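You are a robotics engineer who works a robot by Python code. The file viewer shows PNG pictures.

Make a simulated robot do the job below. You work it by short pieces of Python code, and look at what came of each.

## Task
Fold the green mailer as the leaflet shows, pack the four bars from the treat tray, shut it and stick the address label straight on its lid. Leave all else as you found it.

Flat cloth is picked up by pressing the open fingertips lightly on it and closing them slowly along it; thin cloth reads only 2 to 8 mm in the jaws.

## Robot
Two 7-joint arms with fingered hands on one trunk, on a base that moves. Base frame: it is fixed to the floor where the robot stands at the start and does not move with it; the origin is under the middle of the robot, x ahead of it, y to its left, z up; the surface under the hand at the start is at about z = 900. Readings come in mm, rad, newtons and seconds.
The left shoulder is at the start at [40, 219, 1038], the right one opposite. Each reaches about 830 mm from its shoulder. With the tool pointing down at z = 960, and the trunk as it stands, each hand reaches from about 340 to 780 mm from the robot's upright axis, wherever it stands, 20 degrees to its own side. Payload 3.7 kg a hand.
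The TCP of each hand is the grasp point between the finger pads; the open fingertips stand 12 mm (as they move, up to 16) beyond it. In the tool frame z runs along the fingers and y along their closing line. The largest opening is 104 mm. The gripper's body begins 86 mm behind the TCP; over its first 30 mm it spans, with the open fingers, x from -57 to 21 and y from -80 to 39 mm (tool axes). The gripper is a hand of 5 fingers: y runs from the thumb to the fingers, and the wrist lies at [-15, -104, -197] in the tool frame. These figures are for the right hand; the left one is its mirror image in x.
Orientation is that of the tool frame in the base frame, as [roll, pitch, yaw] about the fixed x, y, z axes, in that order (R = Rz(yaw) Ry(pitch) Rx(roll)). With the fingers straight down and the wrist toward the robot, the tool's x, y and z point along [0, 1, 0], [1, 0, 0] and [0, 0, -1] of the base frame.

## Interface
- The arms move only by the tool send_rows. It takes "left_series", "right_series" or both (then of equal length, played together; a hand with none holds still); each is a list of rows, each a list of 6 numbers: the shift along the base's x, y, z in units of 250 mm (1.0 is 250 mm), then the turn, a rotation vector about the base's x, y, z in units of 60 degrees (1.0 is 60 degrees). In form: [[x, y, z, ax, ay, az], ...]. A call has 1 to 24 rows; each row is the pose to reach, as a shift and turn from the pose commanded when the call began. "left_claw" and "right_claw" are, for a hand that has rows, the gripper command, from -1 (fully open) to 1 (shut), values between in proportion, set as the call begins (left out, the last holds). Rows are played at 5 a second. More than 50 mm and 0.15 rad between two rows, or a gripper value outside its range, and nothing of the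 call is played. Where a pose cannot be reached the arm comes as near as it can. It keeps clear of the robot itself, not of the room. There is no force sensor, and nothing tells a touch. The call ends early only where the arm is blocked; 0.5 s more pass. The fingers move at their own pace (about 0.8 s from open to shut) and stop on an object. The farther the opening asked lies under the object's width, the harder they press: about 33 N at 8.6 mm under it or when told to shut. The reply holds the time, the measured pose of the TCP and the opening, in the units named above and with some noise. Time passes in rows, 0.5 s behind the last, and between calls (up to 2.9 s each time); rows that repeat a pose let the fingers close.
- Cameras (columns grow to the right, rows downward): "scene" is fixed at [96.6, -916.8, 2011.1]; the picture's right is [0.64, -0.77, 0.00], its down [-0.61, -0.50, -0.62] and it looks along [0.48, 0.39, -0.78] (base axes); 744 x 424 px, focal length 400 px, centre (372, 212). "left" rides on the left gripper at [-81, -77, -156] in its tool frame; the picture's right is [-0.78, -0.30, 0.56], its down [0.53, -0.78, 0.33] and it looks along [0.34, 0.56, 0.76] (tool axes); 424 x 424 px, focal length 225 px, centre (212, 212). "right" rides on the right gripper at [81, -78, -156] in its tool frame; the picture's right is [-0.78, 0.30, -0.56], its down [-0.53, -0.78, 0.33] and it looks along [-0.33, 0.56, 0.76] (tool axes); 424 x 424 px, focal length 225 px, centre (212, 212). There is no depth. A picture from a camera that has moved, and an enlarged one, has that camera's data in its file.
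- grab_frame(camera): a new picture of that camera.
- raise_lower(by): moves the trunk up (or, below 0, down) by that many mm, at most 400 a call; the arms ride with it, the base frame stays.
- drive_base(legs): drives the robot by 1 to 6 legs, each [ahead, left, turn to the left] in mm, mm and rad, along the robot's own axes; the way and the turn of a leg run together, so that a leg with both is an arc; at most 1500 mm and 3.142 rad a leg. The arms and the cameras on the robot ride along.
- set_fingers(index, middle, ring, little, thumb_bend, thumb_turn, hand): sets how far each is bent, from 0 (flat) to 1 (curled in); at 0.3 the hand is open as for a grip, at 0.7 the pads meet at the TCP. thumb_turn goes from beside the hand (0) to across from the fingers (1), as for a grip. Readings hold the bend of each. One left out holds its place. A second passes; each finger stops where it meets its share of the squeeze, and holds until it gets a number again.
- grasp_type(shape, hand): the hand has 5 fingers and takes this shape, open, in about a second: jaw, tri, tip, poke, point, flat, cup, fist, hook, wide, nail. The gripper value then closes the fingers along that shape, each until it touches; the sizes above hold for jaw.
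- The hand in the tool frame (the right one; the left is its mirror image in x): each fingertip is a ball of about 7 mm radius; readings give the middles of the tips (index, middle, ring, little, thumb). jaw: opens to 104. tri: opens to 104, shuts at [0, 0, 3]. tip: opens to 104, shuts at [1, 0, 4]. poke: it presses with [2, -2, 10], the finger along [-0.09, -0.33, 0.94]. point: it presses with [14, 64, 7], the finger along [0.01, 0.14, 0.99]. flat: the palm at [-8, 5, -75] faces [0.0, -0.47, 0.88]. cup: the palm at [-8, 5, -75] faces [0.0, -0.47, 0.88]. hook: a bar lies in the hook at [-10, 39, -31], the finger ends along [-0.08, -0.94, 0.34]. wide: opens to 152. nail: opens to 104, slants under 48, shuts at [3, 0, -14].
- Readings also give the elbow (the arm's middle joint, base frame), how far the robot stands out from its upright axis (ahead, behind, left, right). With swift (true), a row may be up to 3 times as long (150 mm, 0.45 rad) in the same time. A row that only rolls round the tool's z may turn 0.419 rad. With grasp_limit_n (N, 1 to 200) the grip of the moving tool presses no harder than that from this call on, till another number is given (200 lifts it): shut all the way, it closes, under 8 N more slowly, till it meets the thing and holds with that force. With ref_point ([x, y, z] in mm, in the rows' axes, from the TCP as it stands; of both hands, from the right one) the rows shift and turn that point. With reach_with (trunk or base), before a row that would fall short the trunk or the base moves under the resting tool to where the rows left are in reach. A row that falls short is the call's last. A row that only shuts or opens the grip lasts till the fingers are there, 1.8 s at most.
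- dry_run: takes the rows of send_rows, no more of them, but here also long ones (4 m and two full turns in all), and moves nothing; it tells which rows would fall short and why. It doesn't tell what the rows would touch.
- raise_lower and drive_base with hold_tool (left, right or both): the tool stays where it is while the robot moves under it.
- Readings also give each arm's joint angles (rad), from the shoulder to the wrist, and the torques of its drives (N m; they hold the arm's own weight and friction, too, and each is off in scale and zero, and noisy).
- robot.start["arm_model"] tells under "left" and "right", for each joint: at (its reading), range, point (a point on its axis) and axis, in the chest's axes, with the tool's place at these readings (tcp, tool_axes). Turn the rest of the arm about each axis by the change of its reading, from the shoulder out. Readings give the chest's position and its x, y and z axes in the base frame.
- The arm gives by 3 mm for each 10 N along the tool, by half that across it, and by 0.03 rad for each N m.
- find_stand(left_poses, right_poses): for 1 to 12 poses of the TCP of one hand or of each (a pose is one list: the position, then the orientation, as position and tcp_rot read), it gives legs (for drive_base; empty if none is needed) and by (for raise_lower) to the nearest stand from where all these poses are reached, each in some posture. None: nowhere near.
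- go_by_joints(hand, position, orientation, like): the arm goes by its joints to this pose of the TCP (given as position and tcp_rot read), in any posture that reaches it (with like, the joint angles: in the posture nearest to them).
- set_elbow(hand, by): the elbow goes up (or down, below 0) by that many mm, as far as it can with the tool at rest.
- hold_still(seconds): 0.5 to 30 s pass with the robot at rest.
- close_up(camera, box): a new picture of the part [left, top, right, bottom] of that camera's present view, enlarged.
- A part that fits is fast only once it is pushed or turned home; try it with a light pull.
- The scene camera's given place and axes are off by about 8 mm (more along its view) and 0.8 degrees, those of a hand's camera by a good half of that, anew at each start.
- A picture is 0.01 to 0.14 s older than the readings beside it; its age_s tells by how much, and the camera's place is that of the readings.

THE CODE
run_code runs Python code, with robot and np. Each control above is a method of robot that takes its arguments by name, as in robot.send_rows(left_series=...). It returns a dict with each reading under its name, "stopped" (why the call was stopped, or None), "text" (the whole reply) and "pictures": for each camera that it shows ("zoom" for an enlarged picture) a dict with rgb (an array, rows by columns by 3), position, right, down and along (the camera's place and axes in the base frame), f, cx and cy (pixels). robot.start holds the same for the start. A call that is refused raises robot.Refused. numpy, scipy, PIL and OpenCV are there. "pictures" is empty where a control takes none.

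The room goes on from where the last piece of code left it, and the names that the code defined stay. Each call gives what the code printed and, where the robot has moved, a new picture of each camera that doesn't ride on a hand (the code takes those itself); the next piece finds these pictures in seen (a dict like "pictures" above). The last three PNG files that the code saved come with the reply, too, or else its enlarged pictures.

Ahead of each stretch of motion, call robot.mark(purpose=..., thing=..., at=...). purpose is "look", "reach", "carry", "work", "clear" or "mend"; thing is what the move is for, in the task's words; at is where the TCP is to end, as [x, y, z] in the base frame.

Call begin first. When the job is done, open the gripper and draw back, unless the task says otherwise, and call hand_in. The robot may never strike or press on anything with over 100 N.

Request:
begin()

```text
The code runs in /workdir/runs/start0.
time_s: 0.0
left_position: [505.3, 305.1, 1145.4]
left_tcp_rot: [-3.141, 0.001, 1.57]
left_grip_width: 103.8
left_shape: jaw
left_bend: [0.3, 0.3, 0.3, 0.3, 0.3, 0.97]
left_fingertips: [[-5.3, 58.3, 2.7], [11.4, 58.8, 3.3], [27.8, 59.9, 0.3], [42.5, 56.5, -18.4], [0.1, -59.0, 1.6]]
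left_joint angles: [1.773, 0.754, -0.745, 1.459, 1.159, -2.012, 0.476]
left_joint torques: [13.22, -1.05, 3.78, 0.93, -0.16, 0.66, 0.12]
left_elbow: [272.0, 427.4, 1097.3]
right_position: [556.5, -197.7, 1183.2]
right_tcp_rot: [-3.141, -0.001, 1.57]
right_grip_width: 103.6
right_shape: jaw
right_bend: [0.3, 0.3, 0.3, 0.3, 0.3, 0.97]
right_fingertips: [[5.8, 57.6, 2.5], [-11.0, 58.9, 4.5], [-27.8, 58.9, 0.2], [-42.7, 57.2, -18.4], [0.2, -58.9, 1.3]]
right_joint angles: [2.276, 0.538, -1.58, 1.145, -1.534, 1.609, -2.532]
right_joint torques: [15.28, -2.18, 5.13, -1.81, -0.47, -0.64, 0.04]
right_elbow: [254.5, -365.8, 1221.9]
trunk travel left (down, up): [-275.0, 196.0]
robot x, y, heading: [-0.9, -4.1, 0.004]
stands out: [632.0, 409.0, 505.0, 429.0]
chest position: [1.2, -0.6, 1036.6]
chest axes: [[1.0, 0.0, -0.0019], [0.0, 1.0, -0.0005], [0.0019, 0.0005, 1.0]]
at 0 s; pictures: scene
```

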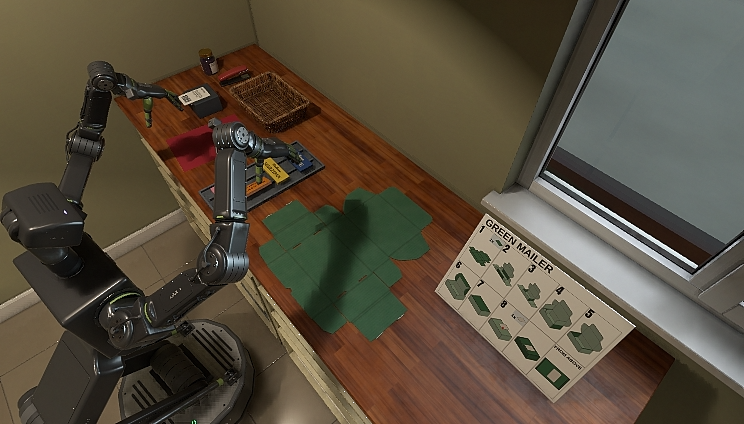

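```python
from PIL import Image
import json
print(robot.start.keys())
print({k:v for k,v in robot.start['pictures']['scene'].items() if k!='rgb'})
print(robot.start['arm_model'])
r=robot.close_up(camera='scene',box=[430,205,640,410])
print(r['text'])
r2=robot.close_up(camera='scene',box=[250,170,440,350])
r3=robot.close_up(camera='scene',box=[150,40,340,220])
```

```text
dict_keys(['stopped', 'text', 'time_s', 'left_position', 'left_tcp_rot', 'left_grip_width', 'left_shape', 'left_bend', 'left_fingertips', 'left_joint angles', 'left_joint torques', 'left_elbow', 'right_position', 'right_tcp_rot', 'right_grip_width', 'right_shape', 'right_bend', 'right_fingertips', 'right_joint angles', 'right_joint torques', 'right_elbow', 'trunk travel left (down, up)', 'robot x, y, heading', 'stands out', 'chest position', 'chest axes', 'pictures', 'arm_model'])
{'position': array([  96.6, -916.8, 2011.1]), 'right': array([ 0.6365, -0.7713,  0.    ]), 'down': array([-0.6051, -0.4993, -0.6201]), 'along': array([ 0.4783,  0.3947, -0.7845]), 'f': 400.2, 'cx': 372.0, 'cy': 212.0, 'age_s': 0.128}
{'left': {'at': [1.77395, 0.75433, -0.74543, 1.4591, 1.15855, -2.01184, 0.47735], 'range': [[-1.15192, 2.96706], [-0.40143, 2.56563], [-2.56563, 2.56563], [0.03491, 2.51327], [-2.86234, 2.86234], [-2.00713, 2.00713], [-3.00197, 3.00197]], 'point': [[38.0, 150.1, 0.7], [38.0, 218.6, 0.8], [105.9, 283.8, 14.9], [270.4, 425.9, 64.2], [319.8, 401.7, 142.7], [396.0, 319.0, 307.0], [429.2, 319.1, 263.2]], 'axis': [[0.0, -1.0, -0.0005], [-0.2036, -0.0005, 0.979], [-0.7135, -0.6847, -0.1487], [0.6308, -0.5353, -0.5618], [-0.3827, 0.4153, -0.8253], [-0.3658, -0.8884, -0.2774], [-0.6038, -0.0003, 0.7971]], 'slides': [False, False, False, False, False, False, False], 'tcp': [500.9, 304.1, 110.0], 'tool_axes':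 [[-0.0004, 1.0, 0.0001], [1.0, 0.0004, 0.0025], [0.0025, 0.0001, -1.0]]}, 'right': {'at': [2.27521, 0.53686, -1.5804, 1.14546, -1.5338, 1.60937, -2.53247], 'range': [[-1.15192, 2.96706], [-0.40143, 2.56563], [-2.56563, 2.56563], [0.03491, 2.51327], [-2.86234, 2.86234], [-2.00713, 2.00713], [-3.00197, 3.00197]], 'point': [[38.0, -151.1, 0.6], [38.0, -219.6, 0.6], [100.2, -268.3, 53.6], [253.3, -364.8, 183.9], [321.0, -327.7, 240.6], [446.4, -213.9, 345.4], [479.6, -213.9, 301.5]], 'axis': [[0.0, -1.0, -0.0005], [0.649, 0.0004, -0.7608], [0.6537, -0.5118, 0.5574], [-0.6452, 0.0079, 0.7639], [0.6299, 0.5714, 0.5261], [-0.4559, 0.8204, -0.3452], [0.604, 0.0004, -0.797]], 'slides': [False, False, False, False, False, False, False], 'tcp': [551.4, -198.8, 148.4], 'tool_axes': [[0.0001, 1.0, 0.0005], [1.0, -0.0001, 0.0028], [0.0028, 0.0005, -1.0]]}}
2.07 times; it has an f, cx and cy of its own
at 0 s; pictures: 002_zoom.png, 003_zoom.png, 004_zoom.png
```

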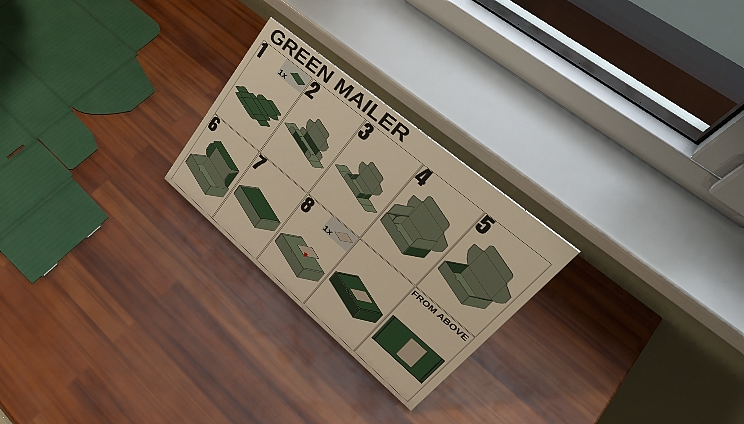

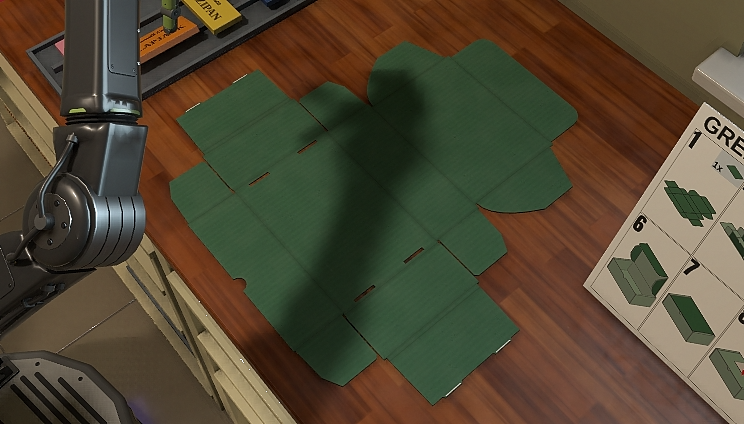

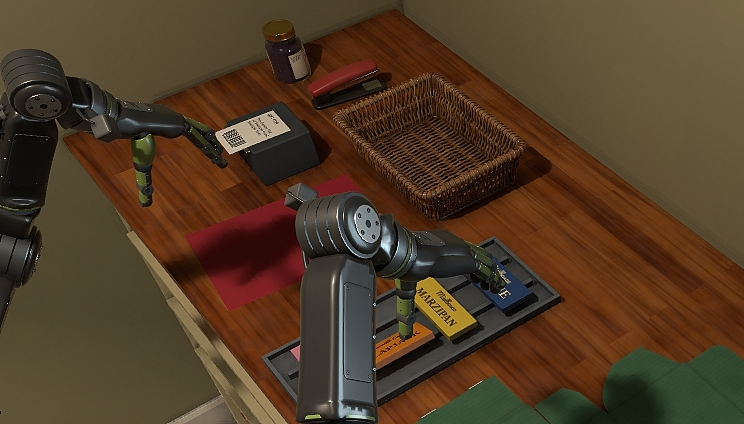

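```python
r=robot.close_up(camera='scene',box=[455,215,555,285])
r=robot.close_up(camera='scene',box=[510,260,630,370])
r=robot.close_up(camera='scene',box=[440,260,540,360])
```

```text
at 0 s; pictures: 005_zoom.png, 006_zoom.png, 007_zoom.png
```

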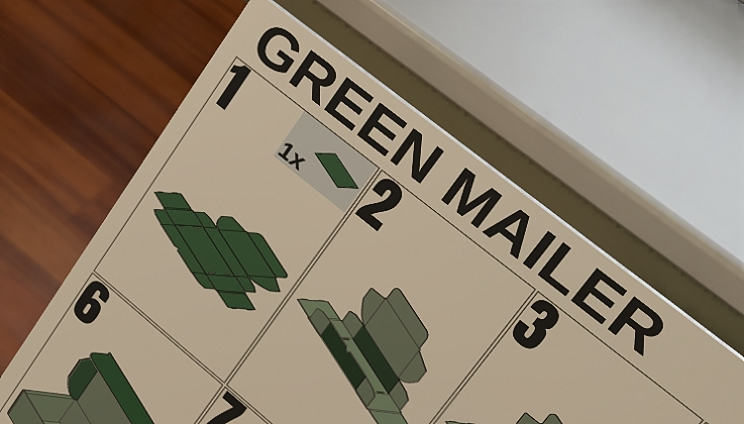

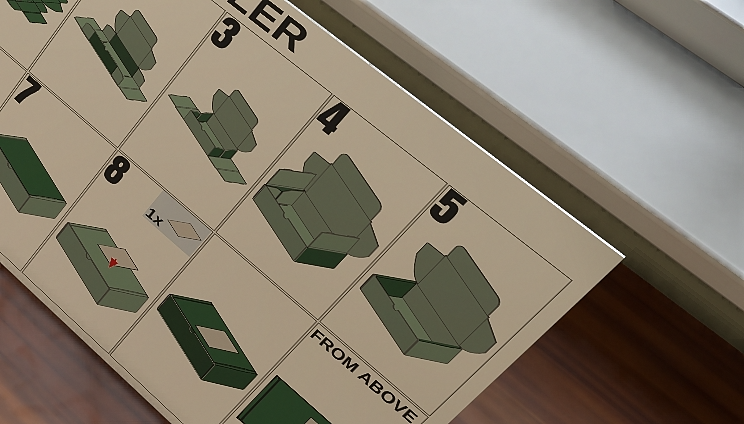

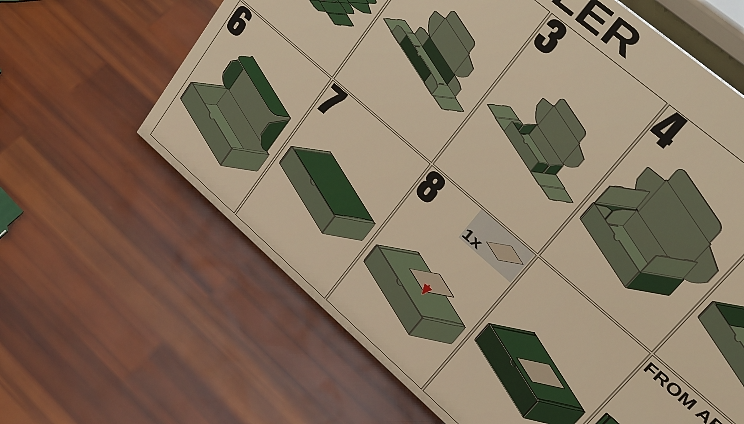

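```python
def save(p,name,scale=2):
    im=Image.fromarray(p['rgb']); im=im.resize((int(im.width*scale),int(im.height*scale)),Image.LANCZOS); im.save(name)
pl=robot.grab_frame(camera='left')['pictures']['left']
pr=robot.grab_frame(camera='right')['pictures']['right']
save(pl,'l.png');save(pr,'r.png')
for p in (pl,pr): print({k:v for k,v in p.items() if k!='rgb'})
```

```text
{'position': array([ 428.3,  224.4, 1300.9]), 'right': array([-0.2964, -0.7764, -0.5562]), 'down': array([-0.7771,  0.5346, -0.3322]), 'along': array([ 0.5552,  0.3337, -0.7618]), 'f': 225.1, 'cx': 212.0, 'cy': 212.0, 'age_s': 0.137}
{'position': array([ 477.3, -115.6, 1338.5]), 'right': array([ 0.2969, -0.7761,  0.5563]), 'down': array([-0.7777, -0.5346, -0.3308]), 'along': array([ 0.5541, -0.3345, -0.7623]), 'f': 225.1, 'cx': 212.0, 'cy': 212.0, 'age_s': 0.107}
at 0 s; pictures: l.png, r.png
```

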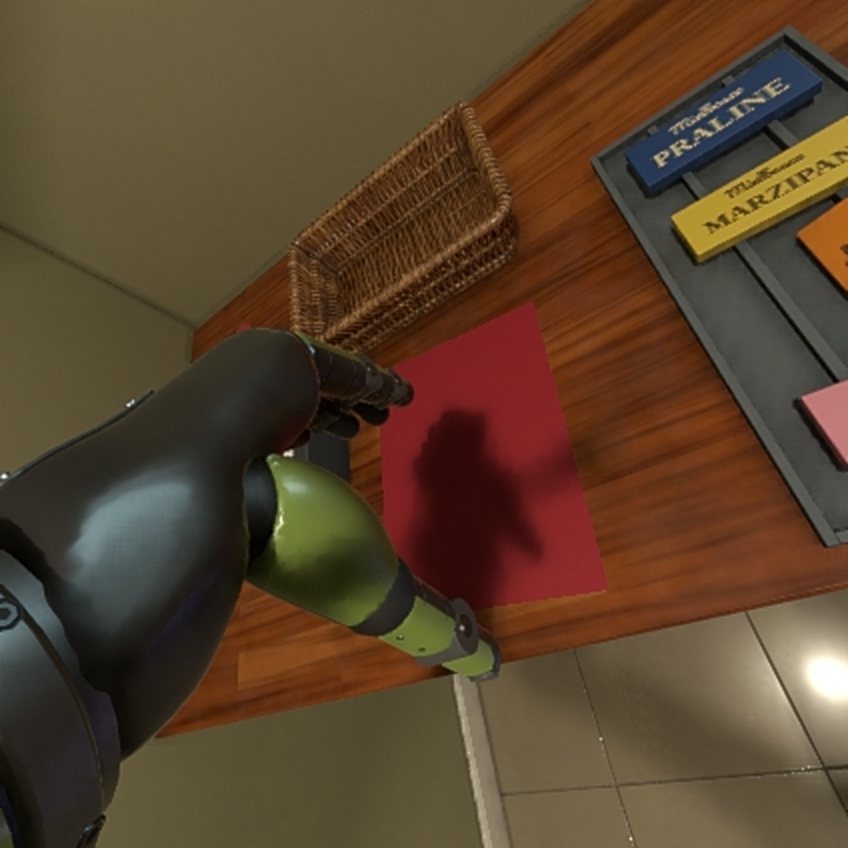

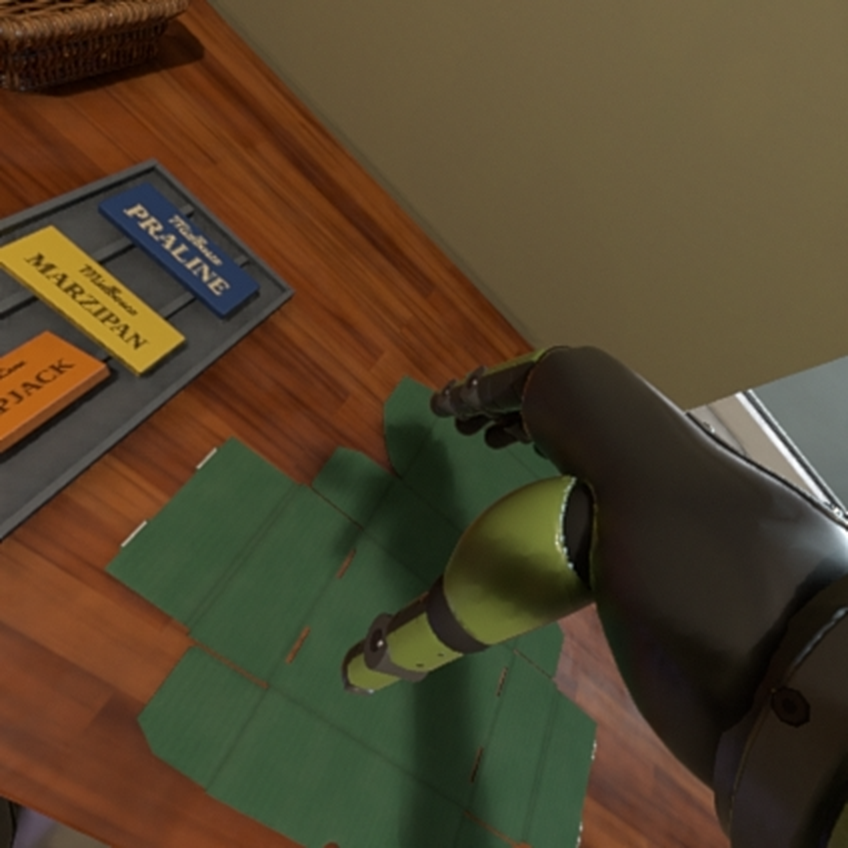

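```python
import cv2
def proj(p,P):
    P=np.asarray(P,float); d=P-p['position']
    z=d@p['along']
    return np.stack([p['cx']+p['f']*(d@p['right'])/z, p['cy']+p['f']*(d@p['down'])/z],-1)
def ray(p,uv):
    uv=np.asarray(uv,float)
    d=p['along']+p['right']*((uv[...,0:1]-p['cx'])/p['f'])+p['down']*((uv[...,1:2]-p['cy'])/p['f'])
    return d
def hit(p,uv,z=900):
    d=ray(p,uv); t=(z-p['position'][2])/d[...,2:3]
    return p['position']+t*d
def ortho(p,x0,x1,y0,y1,z=900,s=2,grid=50,name=None):
    # image: up = +x, left=+y
    xs=x1-(np.arange(int((x1-x0)*s))+.5)/s; ys=y1-(np.arange(int((y1-y0)*s))+.5)/s
    X,Y=np.meshgrid(xs,ys,indexing='ij')
    P=np.stack([X,Y,np.full_like(X,z)],-1)
    uv=(proj(p,P)-0.5).astype(np.float32)
    bad=((P-p['position'])@p['along'])<=0
    uv[bad]=-100
    im=cv2.remap(p['rgb'],uv[...,0],uv[...,1],cv2.INTER_CUBIC)
    im=np.ascontiguousarray(im)
    if grid:
        ov=im.copy()
        for x in range(int(np.ceil(x0/grid))*grid,int(x1)+1,grid):
            r=int((x1-x)*s); cv2.line(ov,(0,r),(im.shape[1],r),(255,255,255),1)
        for y in range(int(np.ceil(y0/grid))*grid,int(y1)+1,grid):
            c=int((y1-y)*s); cv2.line(ov,(c,0),(c,im.shape[0]),(255,255,255),1)
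        im=cv2.addWeighted(ov,0.22,im,0.78,0)
        for x in range(int(np.ceil(x0/grid))*grid,int(x1)+1,grid):
            r=int((x1-x)*s); cv2.putText(im,str(x),(2,r-2),0,0.4,(255,255,0),1)
        for y in range(int(np.ceil(y0/grid))*grid,int(y1)+1,grid):
            c=int((y1-y)*s); cv2.putText(im,str(y),(c+2,12),0,0.4,(255,255,0),1)
    if name: Image.fromarray(im).save(name)
    return im
def bright(p,g=0.65):
    q=dict(p); q['rgb']=(255*(p['rgb']/255.)**g).astype(np.uint8); return q
sc0=robot.grab_frame(camera='scene')['pictures']['scene']
# leaflet mosaic
corn=np.float32([[486,213.5],[635,326],[554,403],[435,291]])
W,H=1500,1000
Hm=cv2.getPerspectiveTransform(np.float32([[0,0],[W,0],[W,H],[0,H]]),corn)
gx,gy=np.meshgrid(np.arange(W),np.arange(H))
pts=cv2.perspectiveTransform(np.stack([gx,gy],-1).reshape(-1,1,2).astype(np.float32),Hm).reshape(H,W,2)
d=ray(sc0,pts)
out=np.zeros((H,W,3),np.uint8)
for box in ([425,205,549,276],[425,265,549,336],[425,325,549,396],[520,235,644,306],[520,290,644,361],[520,345,644,416]):
    z=robot.close_up(camera='scene',box=box)['pictures']['zoom']
    uv=proj(z,z['position']+d*1000).astype(np.float32)
    im=cv2.remap(z['rgb'],uv[...,0],uv[...,1],cv2.INTER_CUBIC)
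    m=(uv[...,0]>3)&(uv[...,0]<740)&(uv[...,1]>3)&(uv[...,1]<420)
    out[m]=im[m]
out=(255*(out/255.)**0.75).astype(np.uint8)
Image.fromarray(out).save('leaf.png')
ortho(bright(sc0),250,1000,-900,750,s=1,name='top.png')
```

```text
at 0 s; pictures: leaf.png, top.png
```

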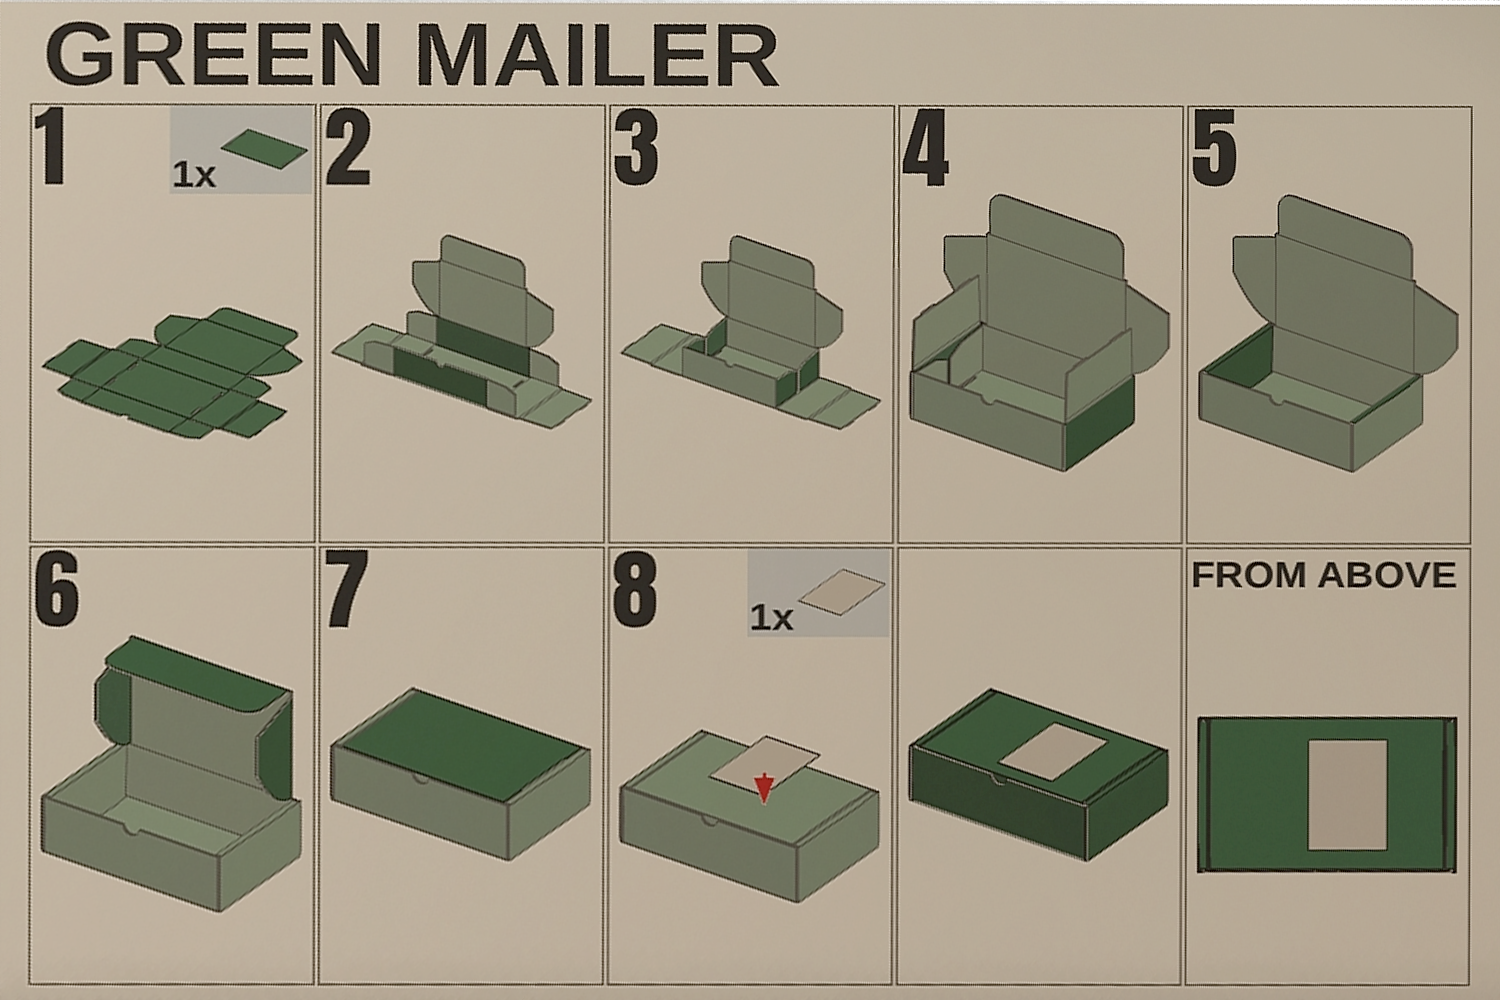

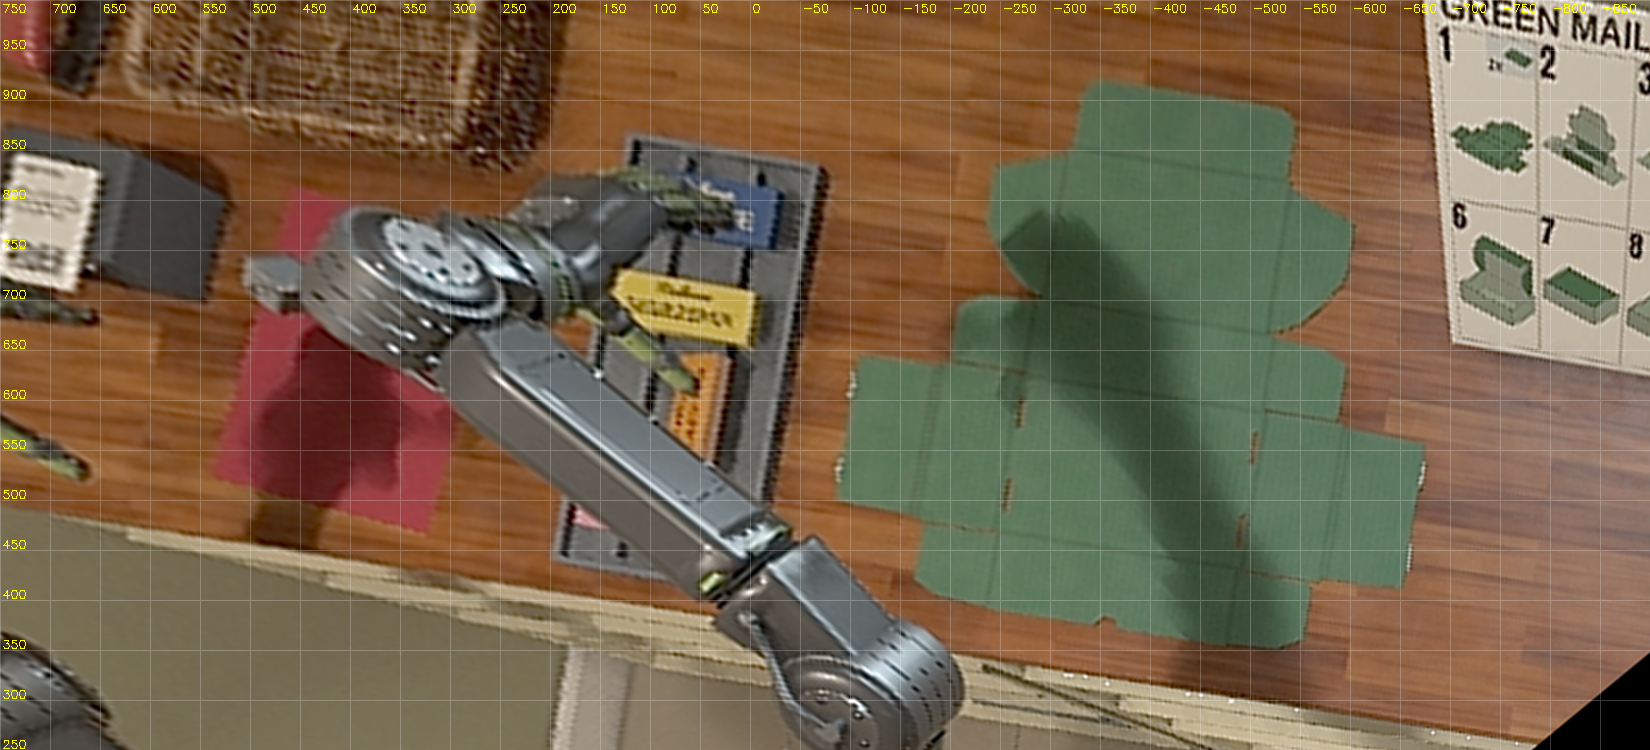

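```python
def mosaic(cam,boxes,x0,x1,y0,y1,z=900,s=2,name=None,g=0.65,grid=50):
    zs=[robot.close_up(camera=cam,box=b)['pictures']['zoom'] for b in boxes]
    return mosaic_from(zs,x0,x1,y0,y1,z,s,name,g,grid),zs
def mosaic_from(zs,x0,x1,y0,y1,z=900,s=2,name=None,g=0.65,grid=50):
    out=None
    for zp in zs:
        im=ortho(bright(zp,g),x0,x1,y0,y1,z,s,grid=0)
        q=dict(zp); w=np.zeros_like(zp['rgb']); w[4:-4,4:-4]=255; q['rgb']=w
        m=ortho(q,x0,x1,y0,y1,z,s,grid=0)[...,0]>250
        if out is None: out=np.zeros_like(im)
        out[m]=im[m]
    im=out
    if grid:
        for x in range(int(np.ceil(x0/grid))*grid,int(x1)+1,grid):
            r=int((x1-x)*s); cv2.putText(im,str(x),(2,r-2),0,0.4,(255,255,0),1); cv2.line(im,(0,r),(15,r),(255,255,0),1)
        for y in range(int(np.ceil(y0/grid))*grid,int(y1)+1,grid):
            c=int((y1-y)*s); cv2.putText(im,str(y),(c+2,12),0,0.4,(255,255,0),1); cv2.line(im,(c,0),(c,15),(255,255,0),1)
    if name: Image.fromarray(im).save(name)
    return im
boxes=[[x,y,x+124,y+71] for y in (180,235,285) for x in (245,325)]
im,zs0=mosaic('scene',boxes,300,950,-720,-50,s=2,name='blank.png')
save(bright(zs0[5]),'a.png',2);save(bright(zs0[1]),'b.png',2)
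```

```text
at 0 s; pictures: blank.png, a.png, b.png
```

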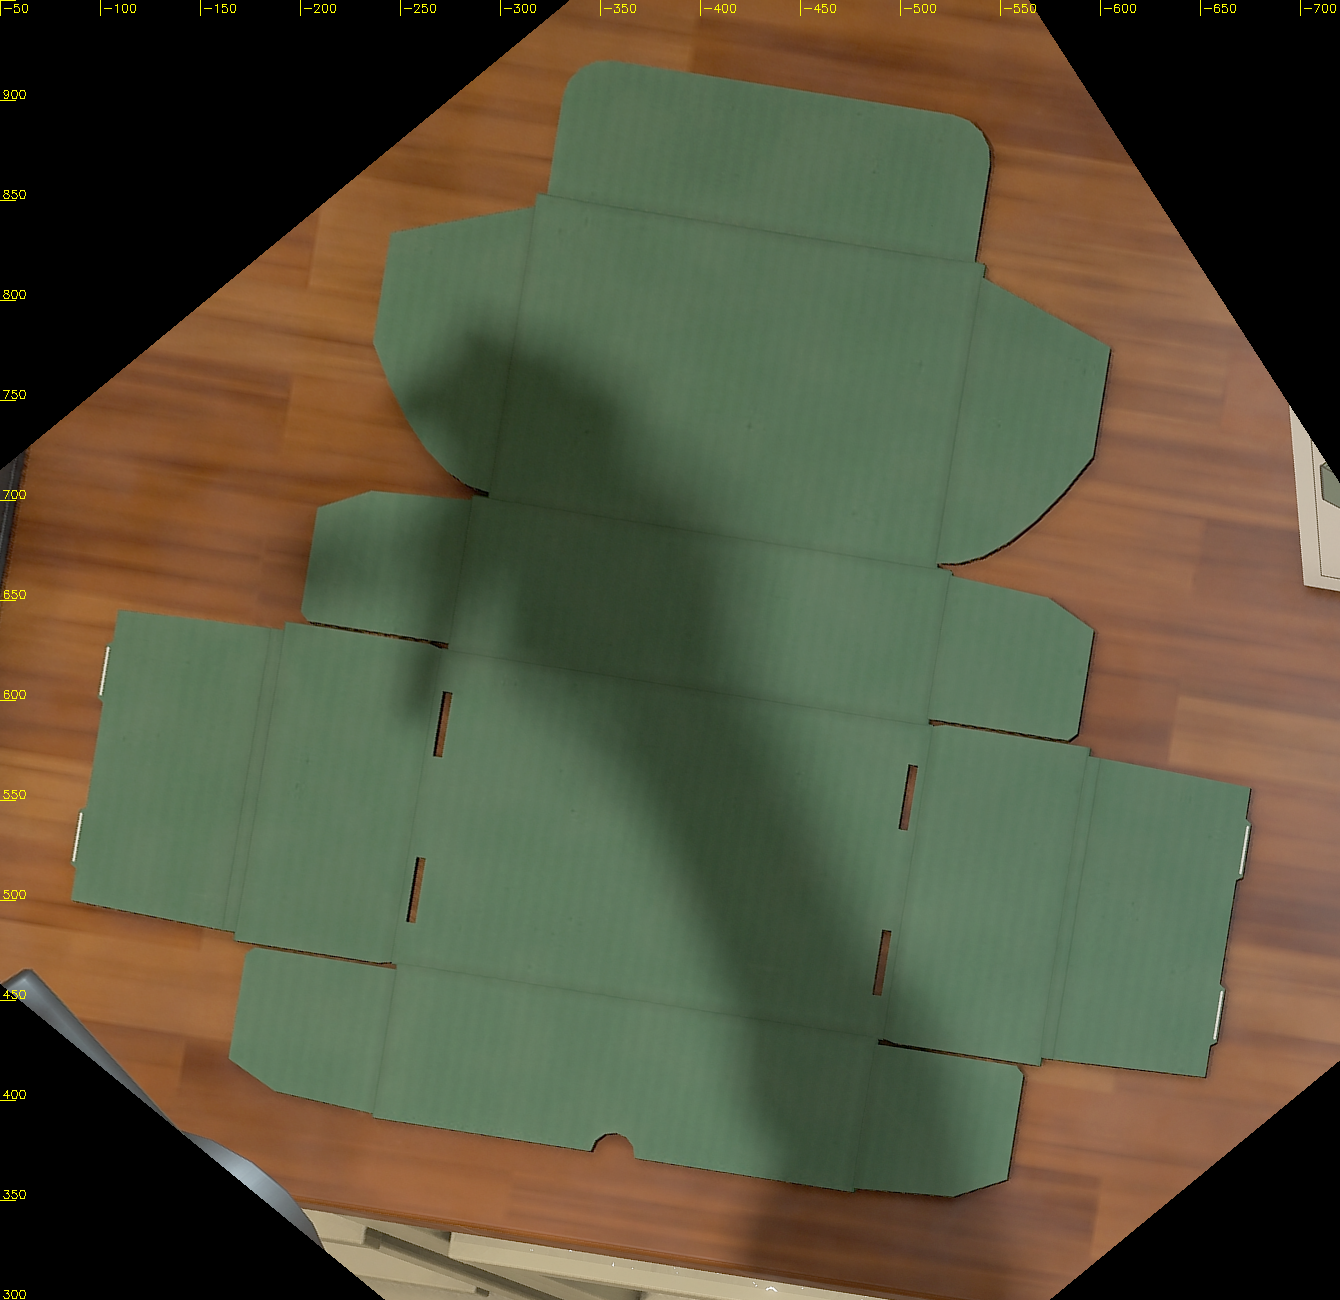

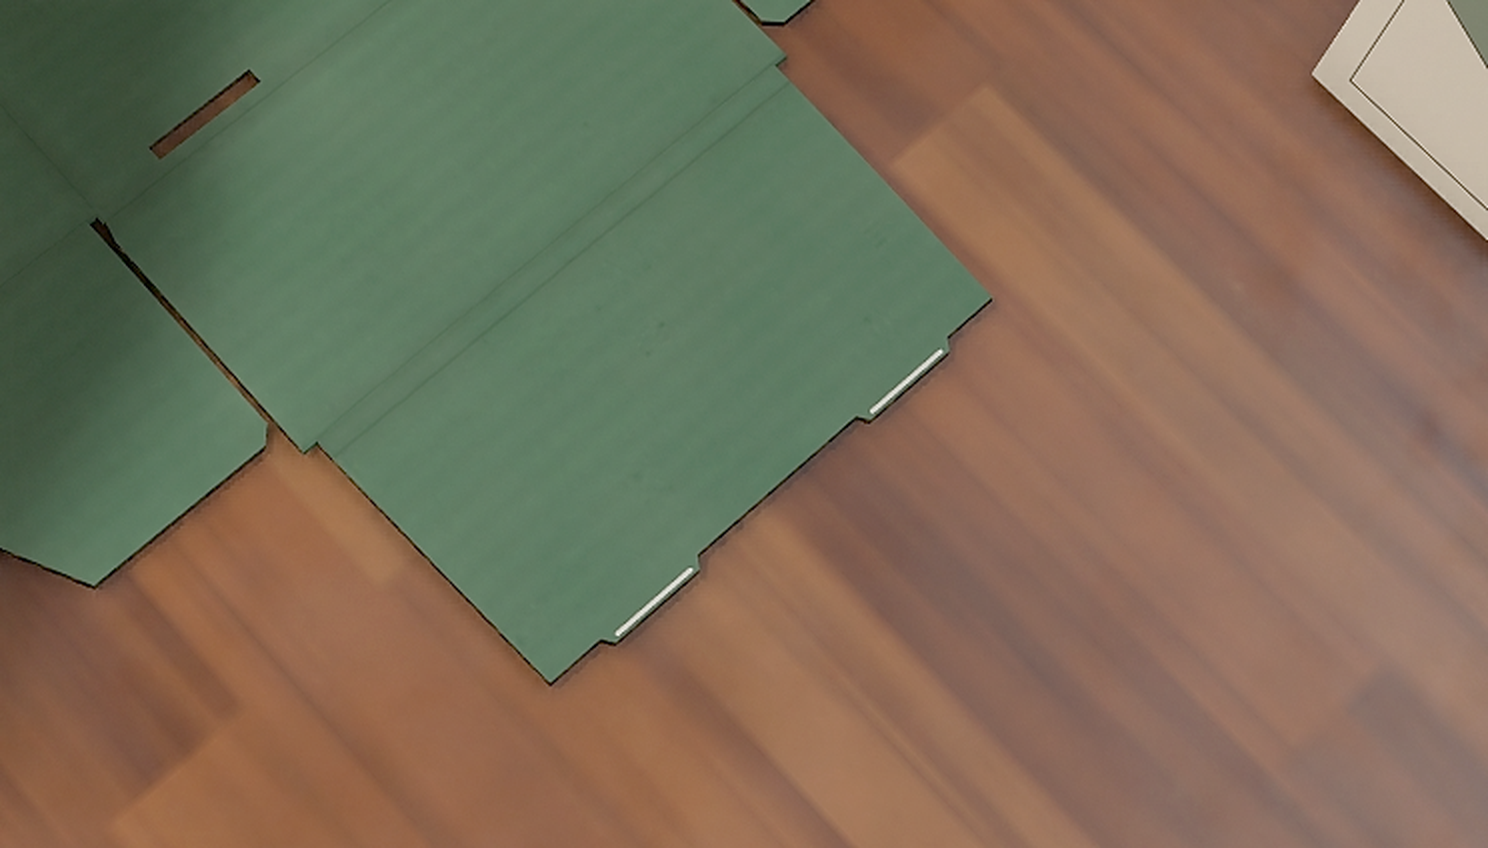

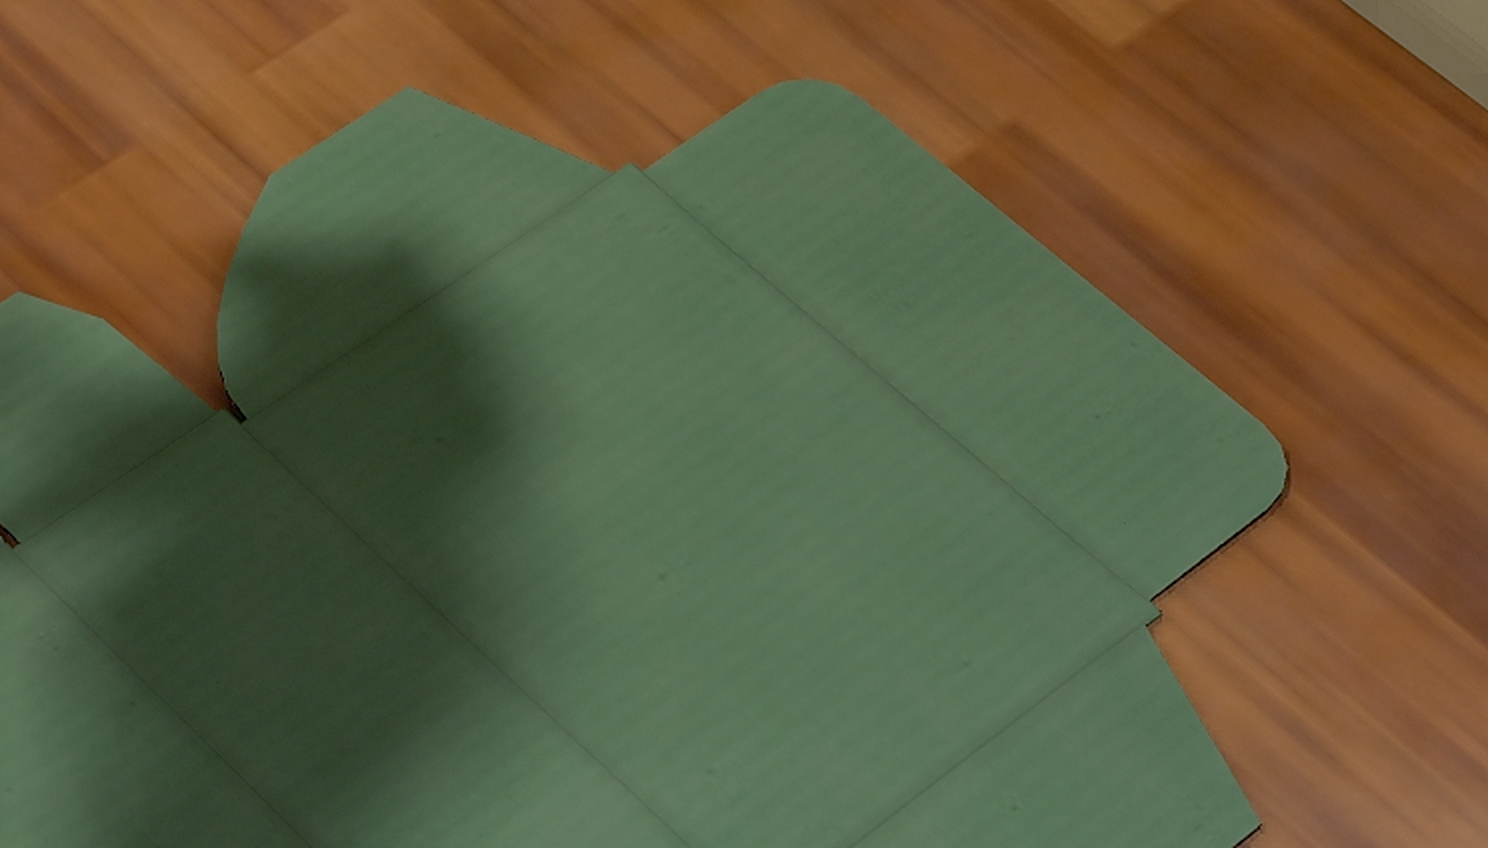

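```python
z1=robot.close_up(camera='right',box=[155,290,235,370])['pictures']['zoom']
z2=robot.close_up(camera='right',box=[200,160,280,240])['pictures']['zoom']
z3=robot.close_up(camera='left',box=[140,160,220,240])['pictures']['zoom']
z4=robot.close_up(camera='left',box=[185,280,265,360])['pictures']['zoom']
im=np.vstack([np.hstack([bright(z1,.5)['rgb'],bright(z2,.5)['rgb']]),np.hstack([bright(z3,.5)['rgb'],bright(z4,.5)['rgb']])])
Image.fromarray(im).resize((1400,1400),Image.LANCZOS).save('a.png')
z5=robot.close_up(camera='scene',box=[215,120,339,191])['pictures']['zoom']
z6=robot.close_up(camera='scene',box=[100,65,224,136])['pictures']['zoom']
save(bright(z5,.5),'b.png');save(bright(z6,.5),'c.png')
```

```text
at 0 s; pictures: a.png, b.png, c.png
```

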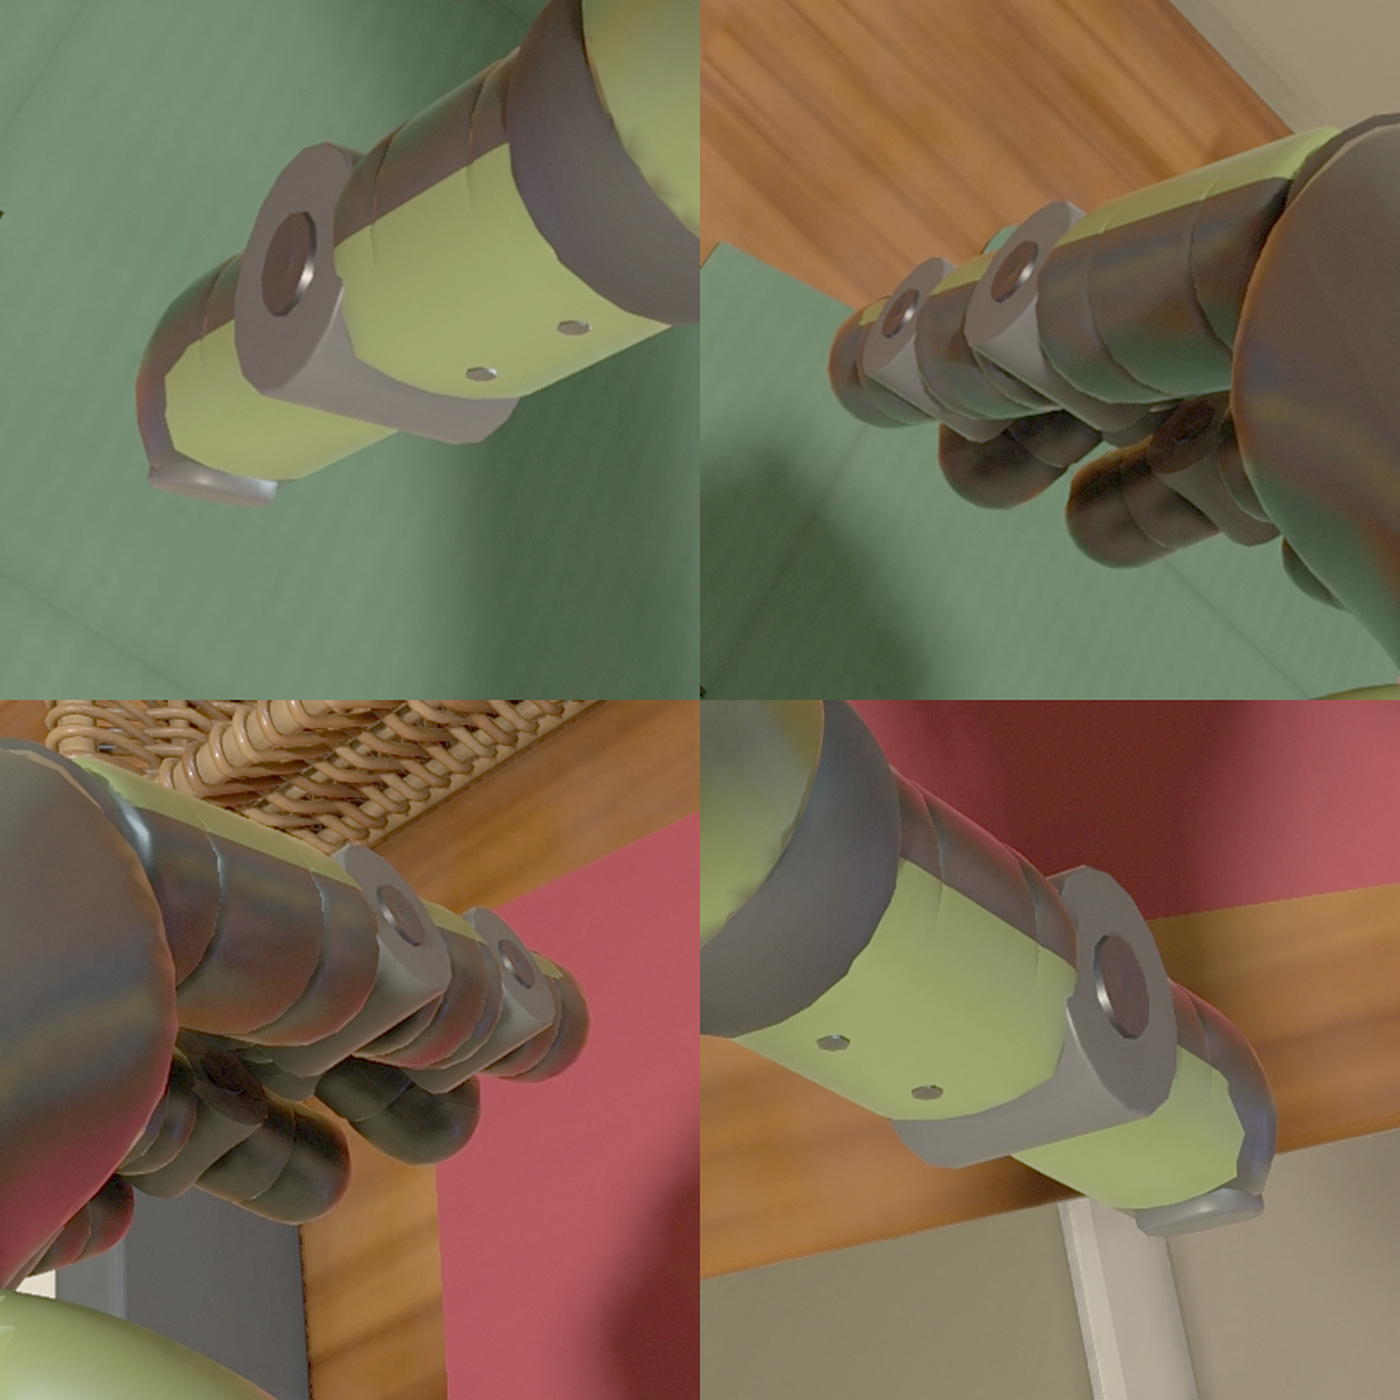

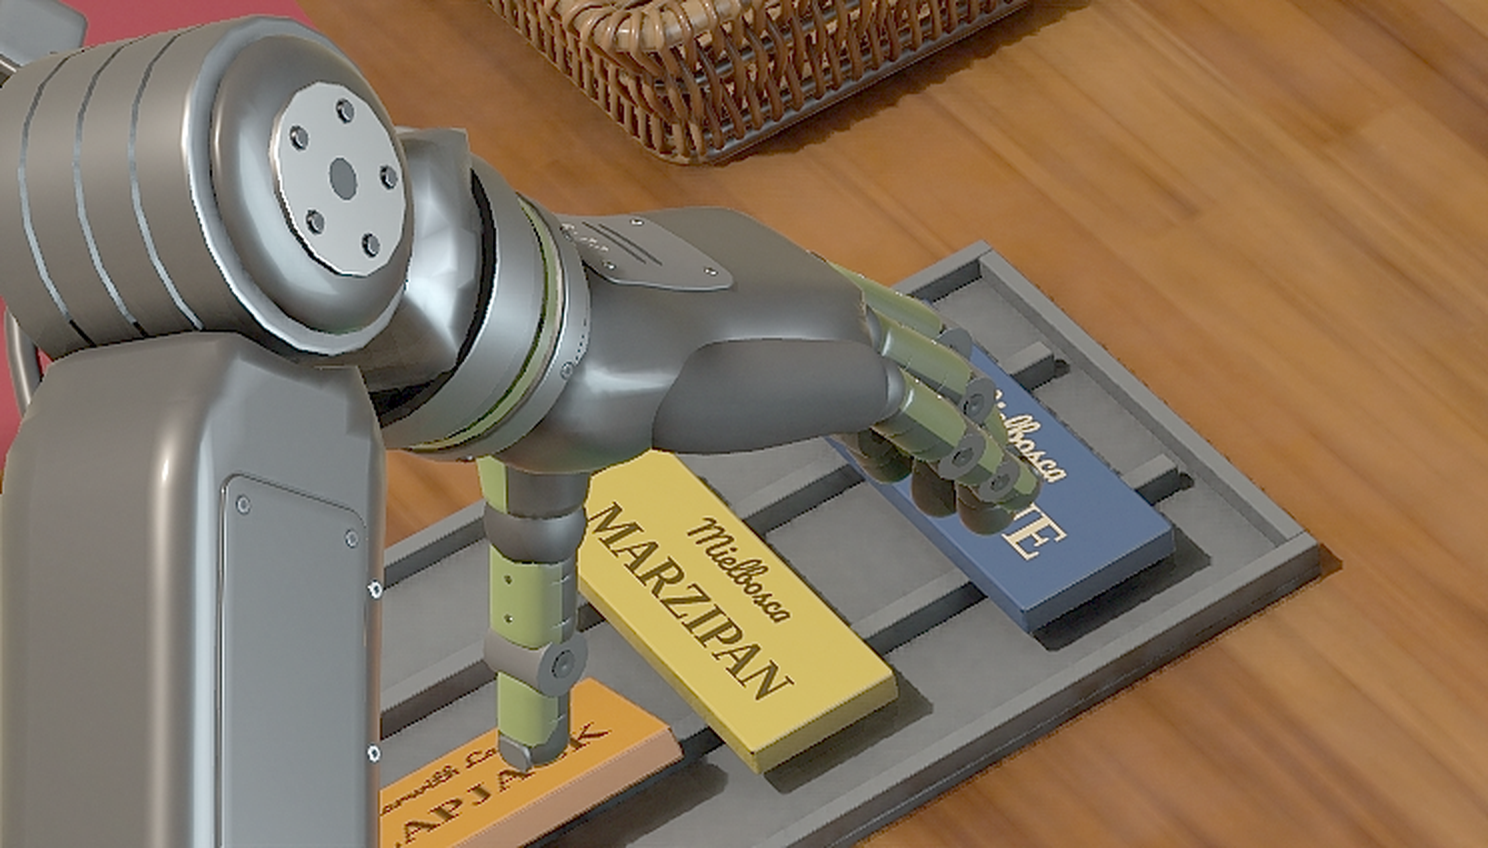

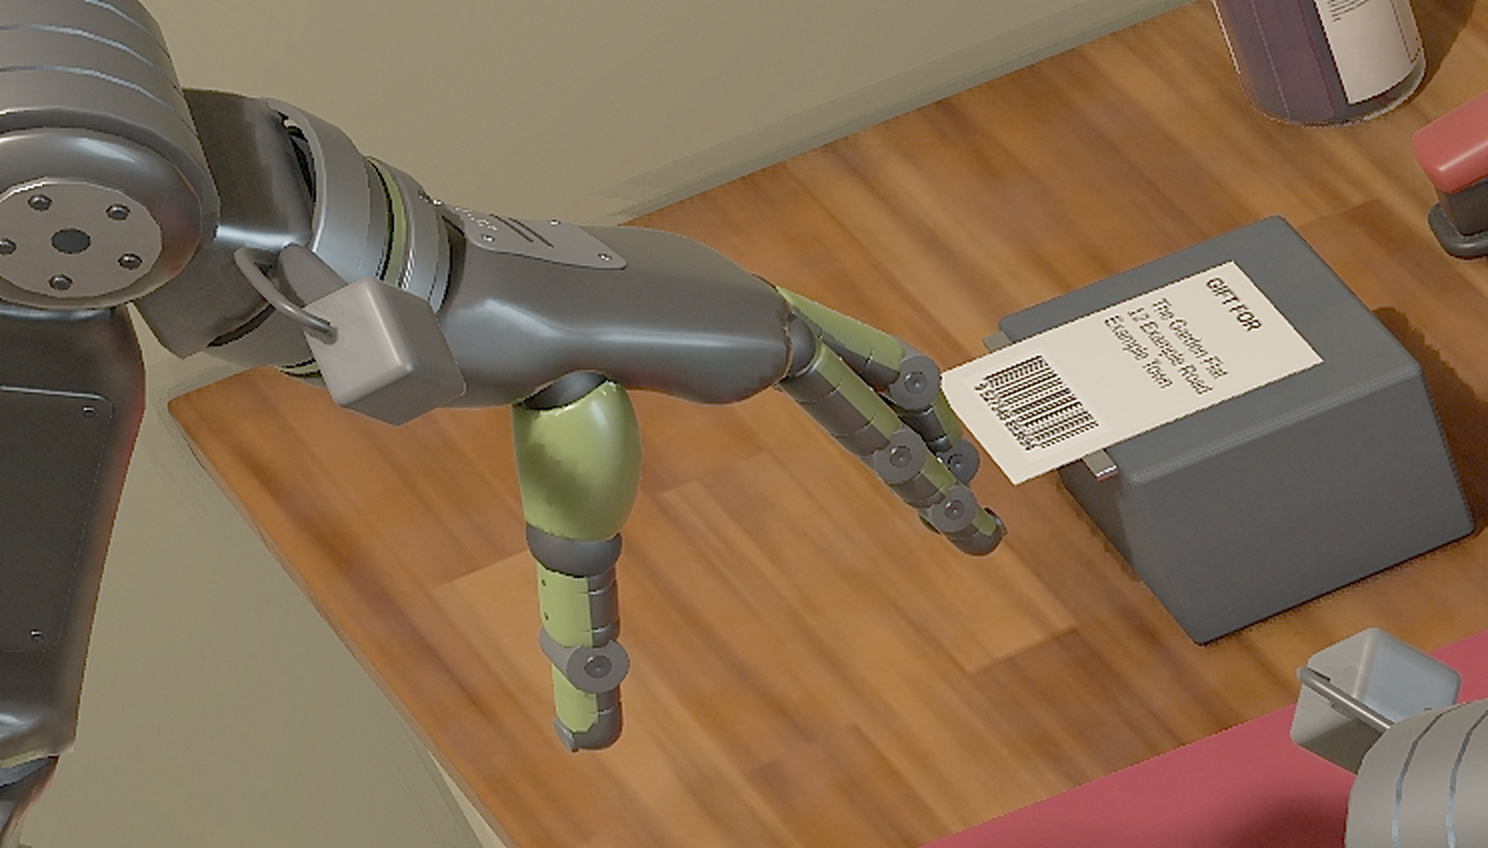

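```python
from scipy.spatial.transform import Rotation as Rot, Slerp
from scipy.optimize import least_squares
AM=robot.start['arm_model']
def rodr(a,t):
    a=np.asarray(a,float); a=a/np.linalg.norm(a); K=np.array([[0,-a[2],a[1]],[a[2],0,-a[0]],[-a[1],a[0],0]])
    return np.eye(3)+np.sin(t)*K+(1-np.cos(t))*K@K
def fk(h,q,pts=False):
    m=AM[h]; R=np.eye(3); t=np.zeros(3); P=[];A=[]
    for i in range(7):
        p=np.array(m['point'][i]); a=np.array(m['axis'][i])
        P.append(R@p+t); A.append(R@a)
        Ri=rodr(a,q[i]-m['at'][i]); t=R@(p-Ri@p)+t; R=R@Ri
    T=R@np.array(m['tcp'])+t; RR=R@np.array(m['tool_axes']).T
    return (T,RR,np.array(P),np.array(A)) if pts else (T,RR)
def ik(h,p,R,q0,it=80):
    lo,hi=np.array(AM[h]['range']).T; q=np.clip(np.array(q0,float),lo,hi)
    for k in range(it):
        T,RR,P,A=fk(h,q,True)
        e=np.r_[(p-T)/300,Rot.from_matrix(R@RR.T).as_rotvec()]
        if np.linalg.norm(e)<1e-3: break
        J=np.vstack([np.cross(A,T-P).T/300,A.T]); w=np.ones(7)
        for _ in range(3):
            Jw=J*w; dq=w*(Jw.T@np.linalg.solve(Jw@Jw.T+0.003*np.eye(6),e))
            bad=((q<=lo+1e-6)&(dq<0))|((q>=hi-1e-6)&(dq>0))
            if not bad.any(): break
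            w[bad]=0
        n=np.abs(dq).max()
        if n>0.3: dq*=0.3/n
        q=np.clip(q+dq,lo,hi)
    return q,np.linalg.norm(e[:3])*300,np.linalg.norm(e[3:])
def tri(ps,uvs):
    A=np.zeros((3,3));b=np.zeros(3);ds=[]
    for p,uv in zip(ps,uvs):
        d=ray(p,uv); d/=np.linalg.norm(d); M=np.eye(3)-np.outer(d,d); A+=M; b+=M@p['position']; ds.append(M)
    X=np.linalg.solve(A,b)
    return X,[round(float(np.linalg.norm(M@(X-p['position']))),1) for M,p in zip(ds,ps)]
np.set_printoptions(precision=2,suppress=True,linewidth=160)
boxes=[[x,y,x+140,y+140] for y in (170,284) for x in (40,165)]
im,zr0=mosaic('right',boxes,300,950,-720,-50,s=2,name='a.png')
```

```text
at 0 s; pictures: a.png
```

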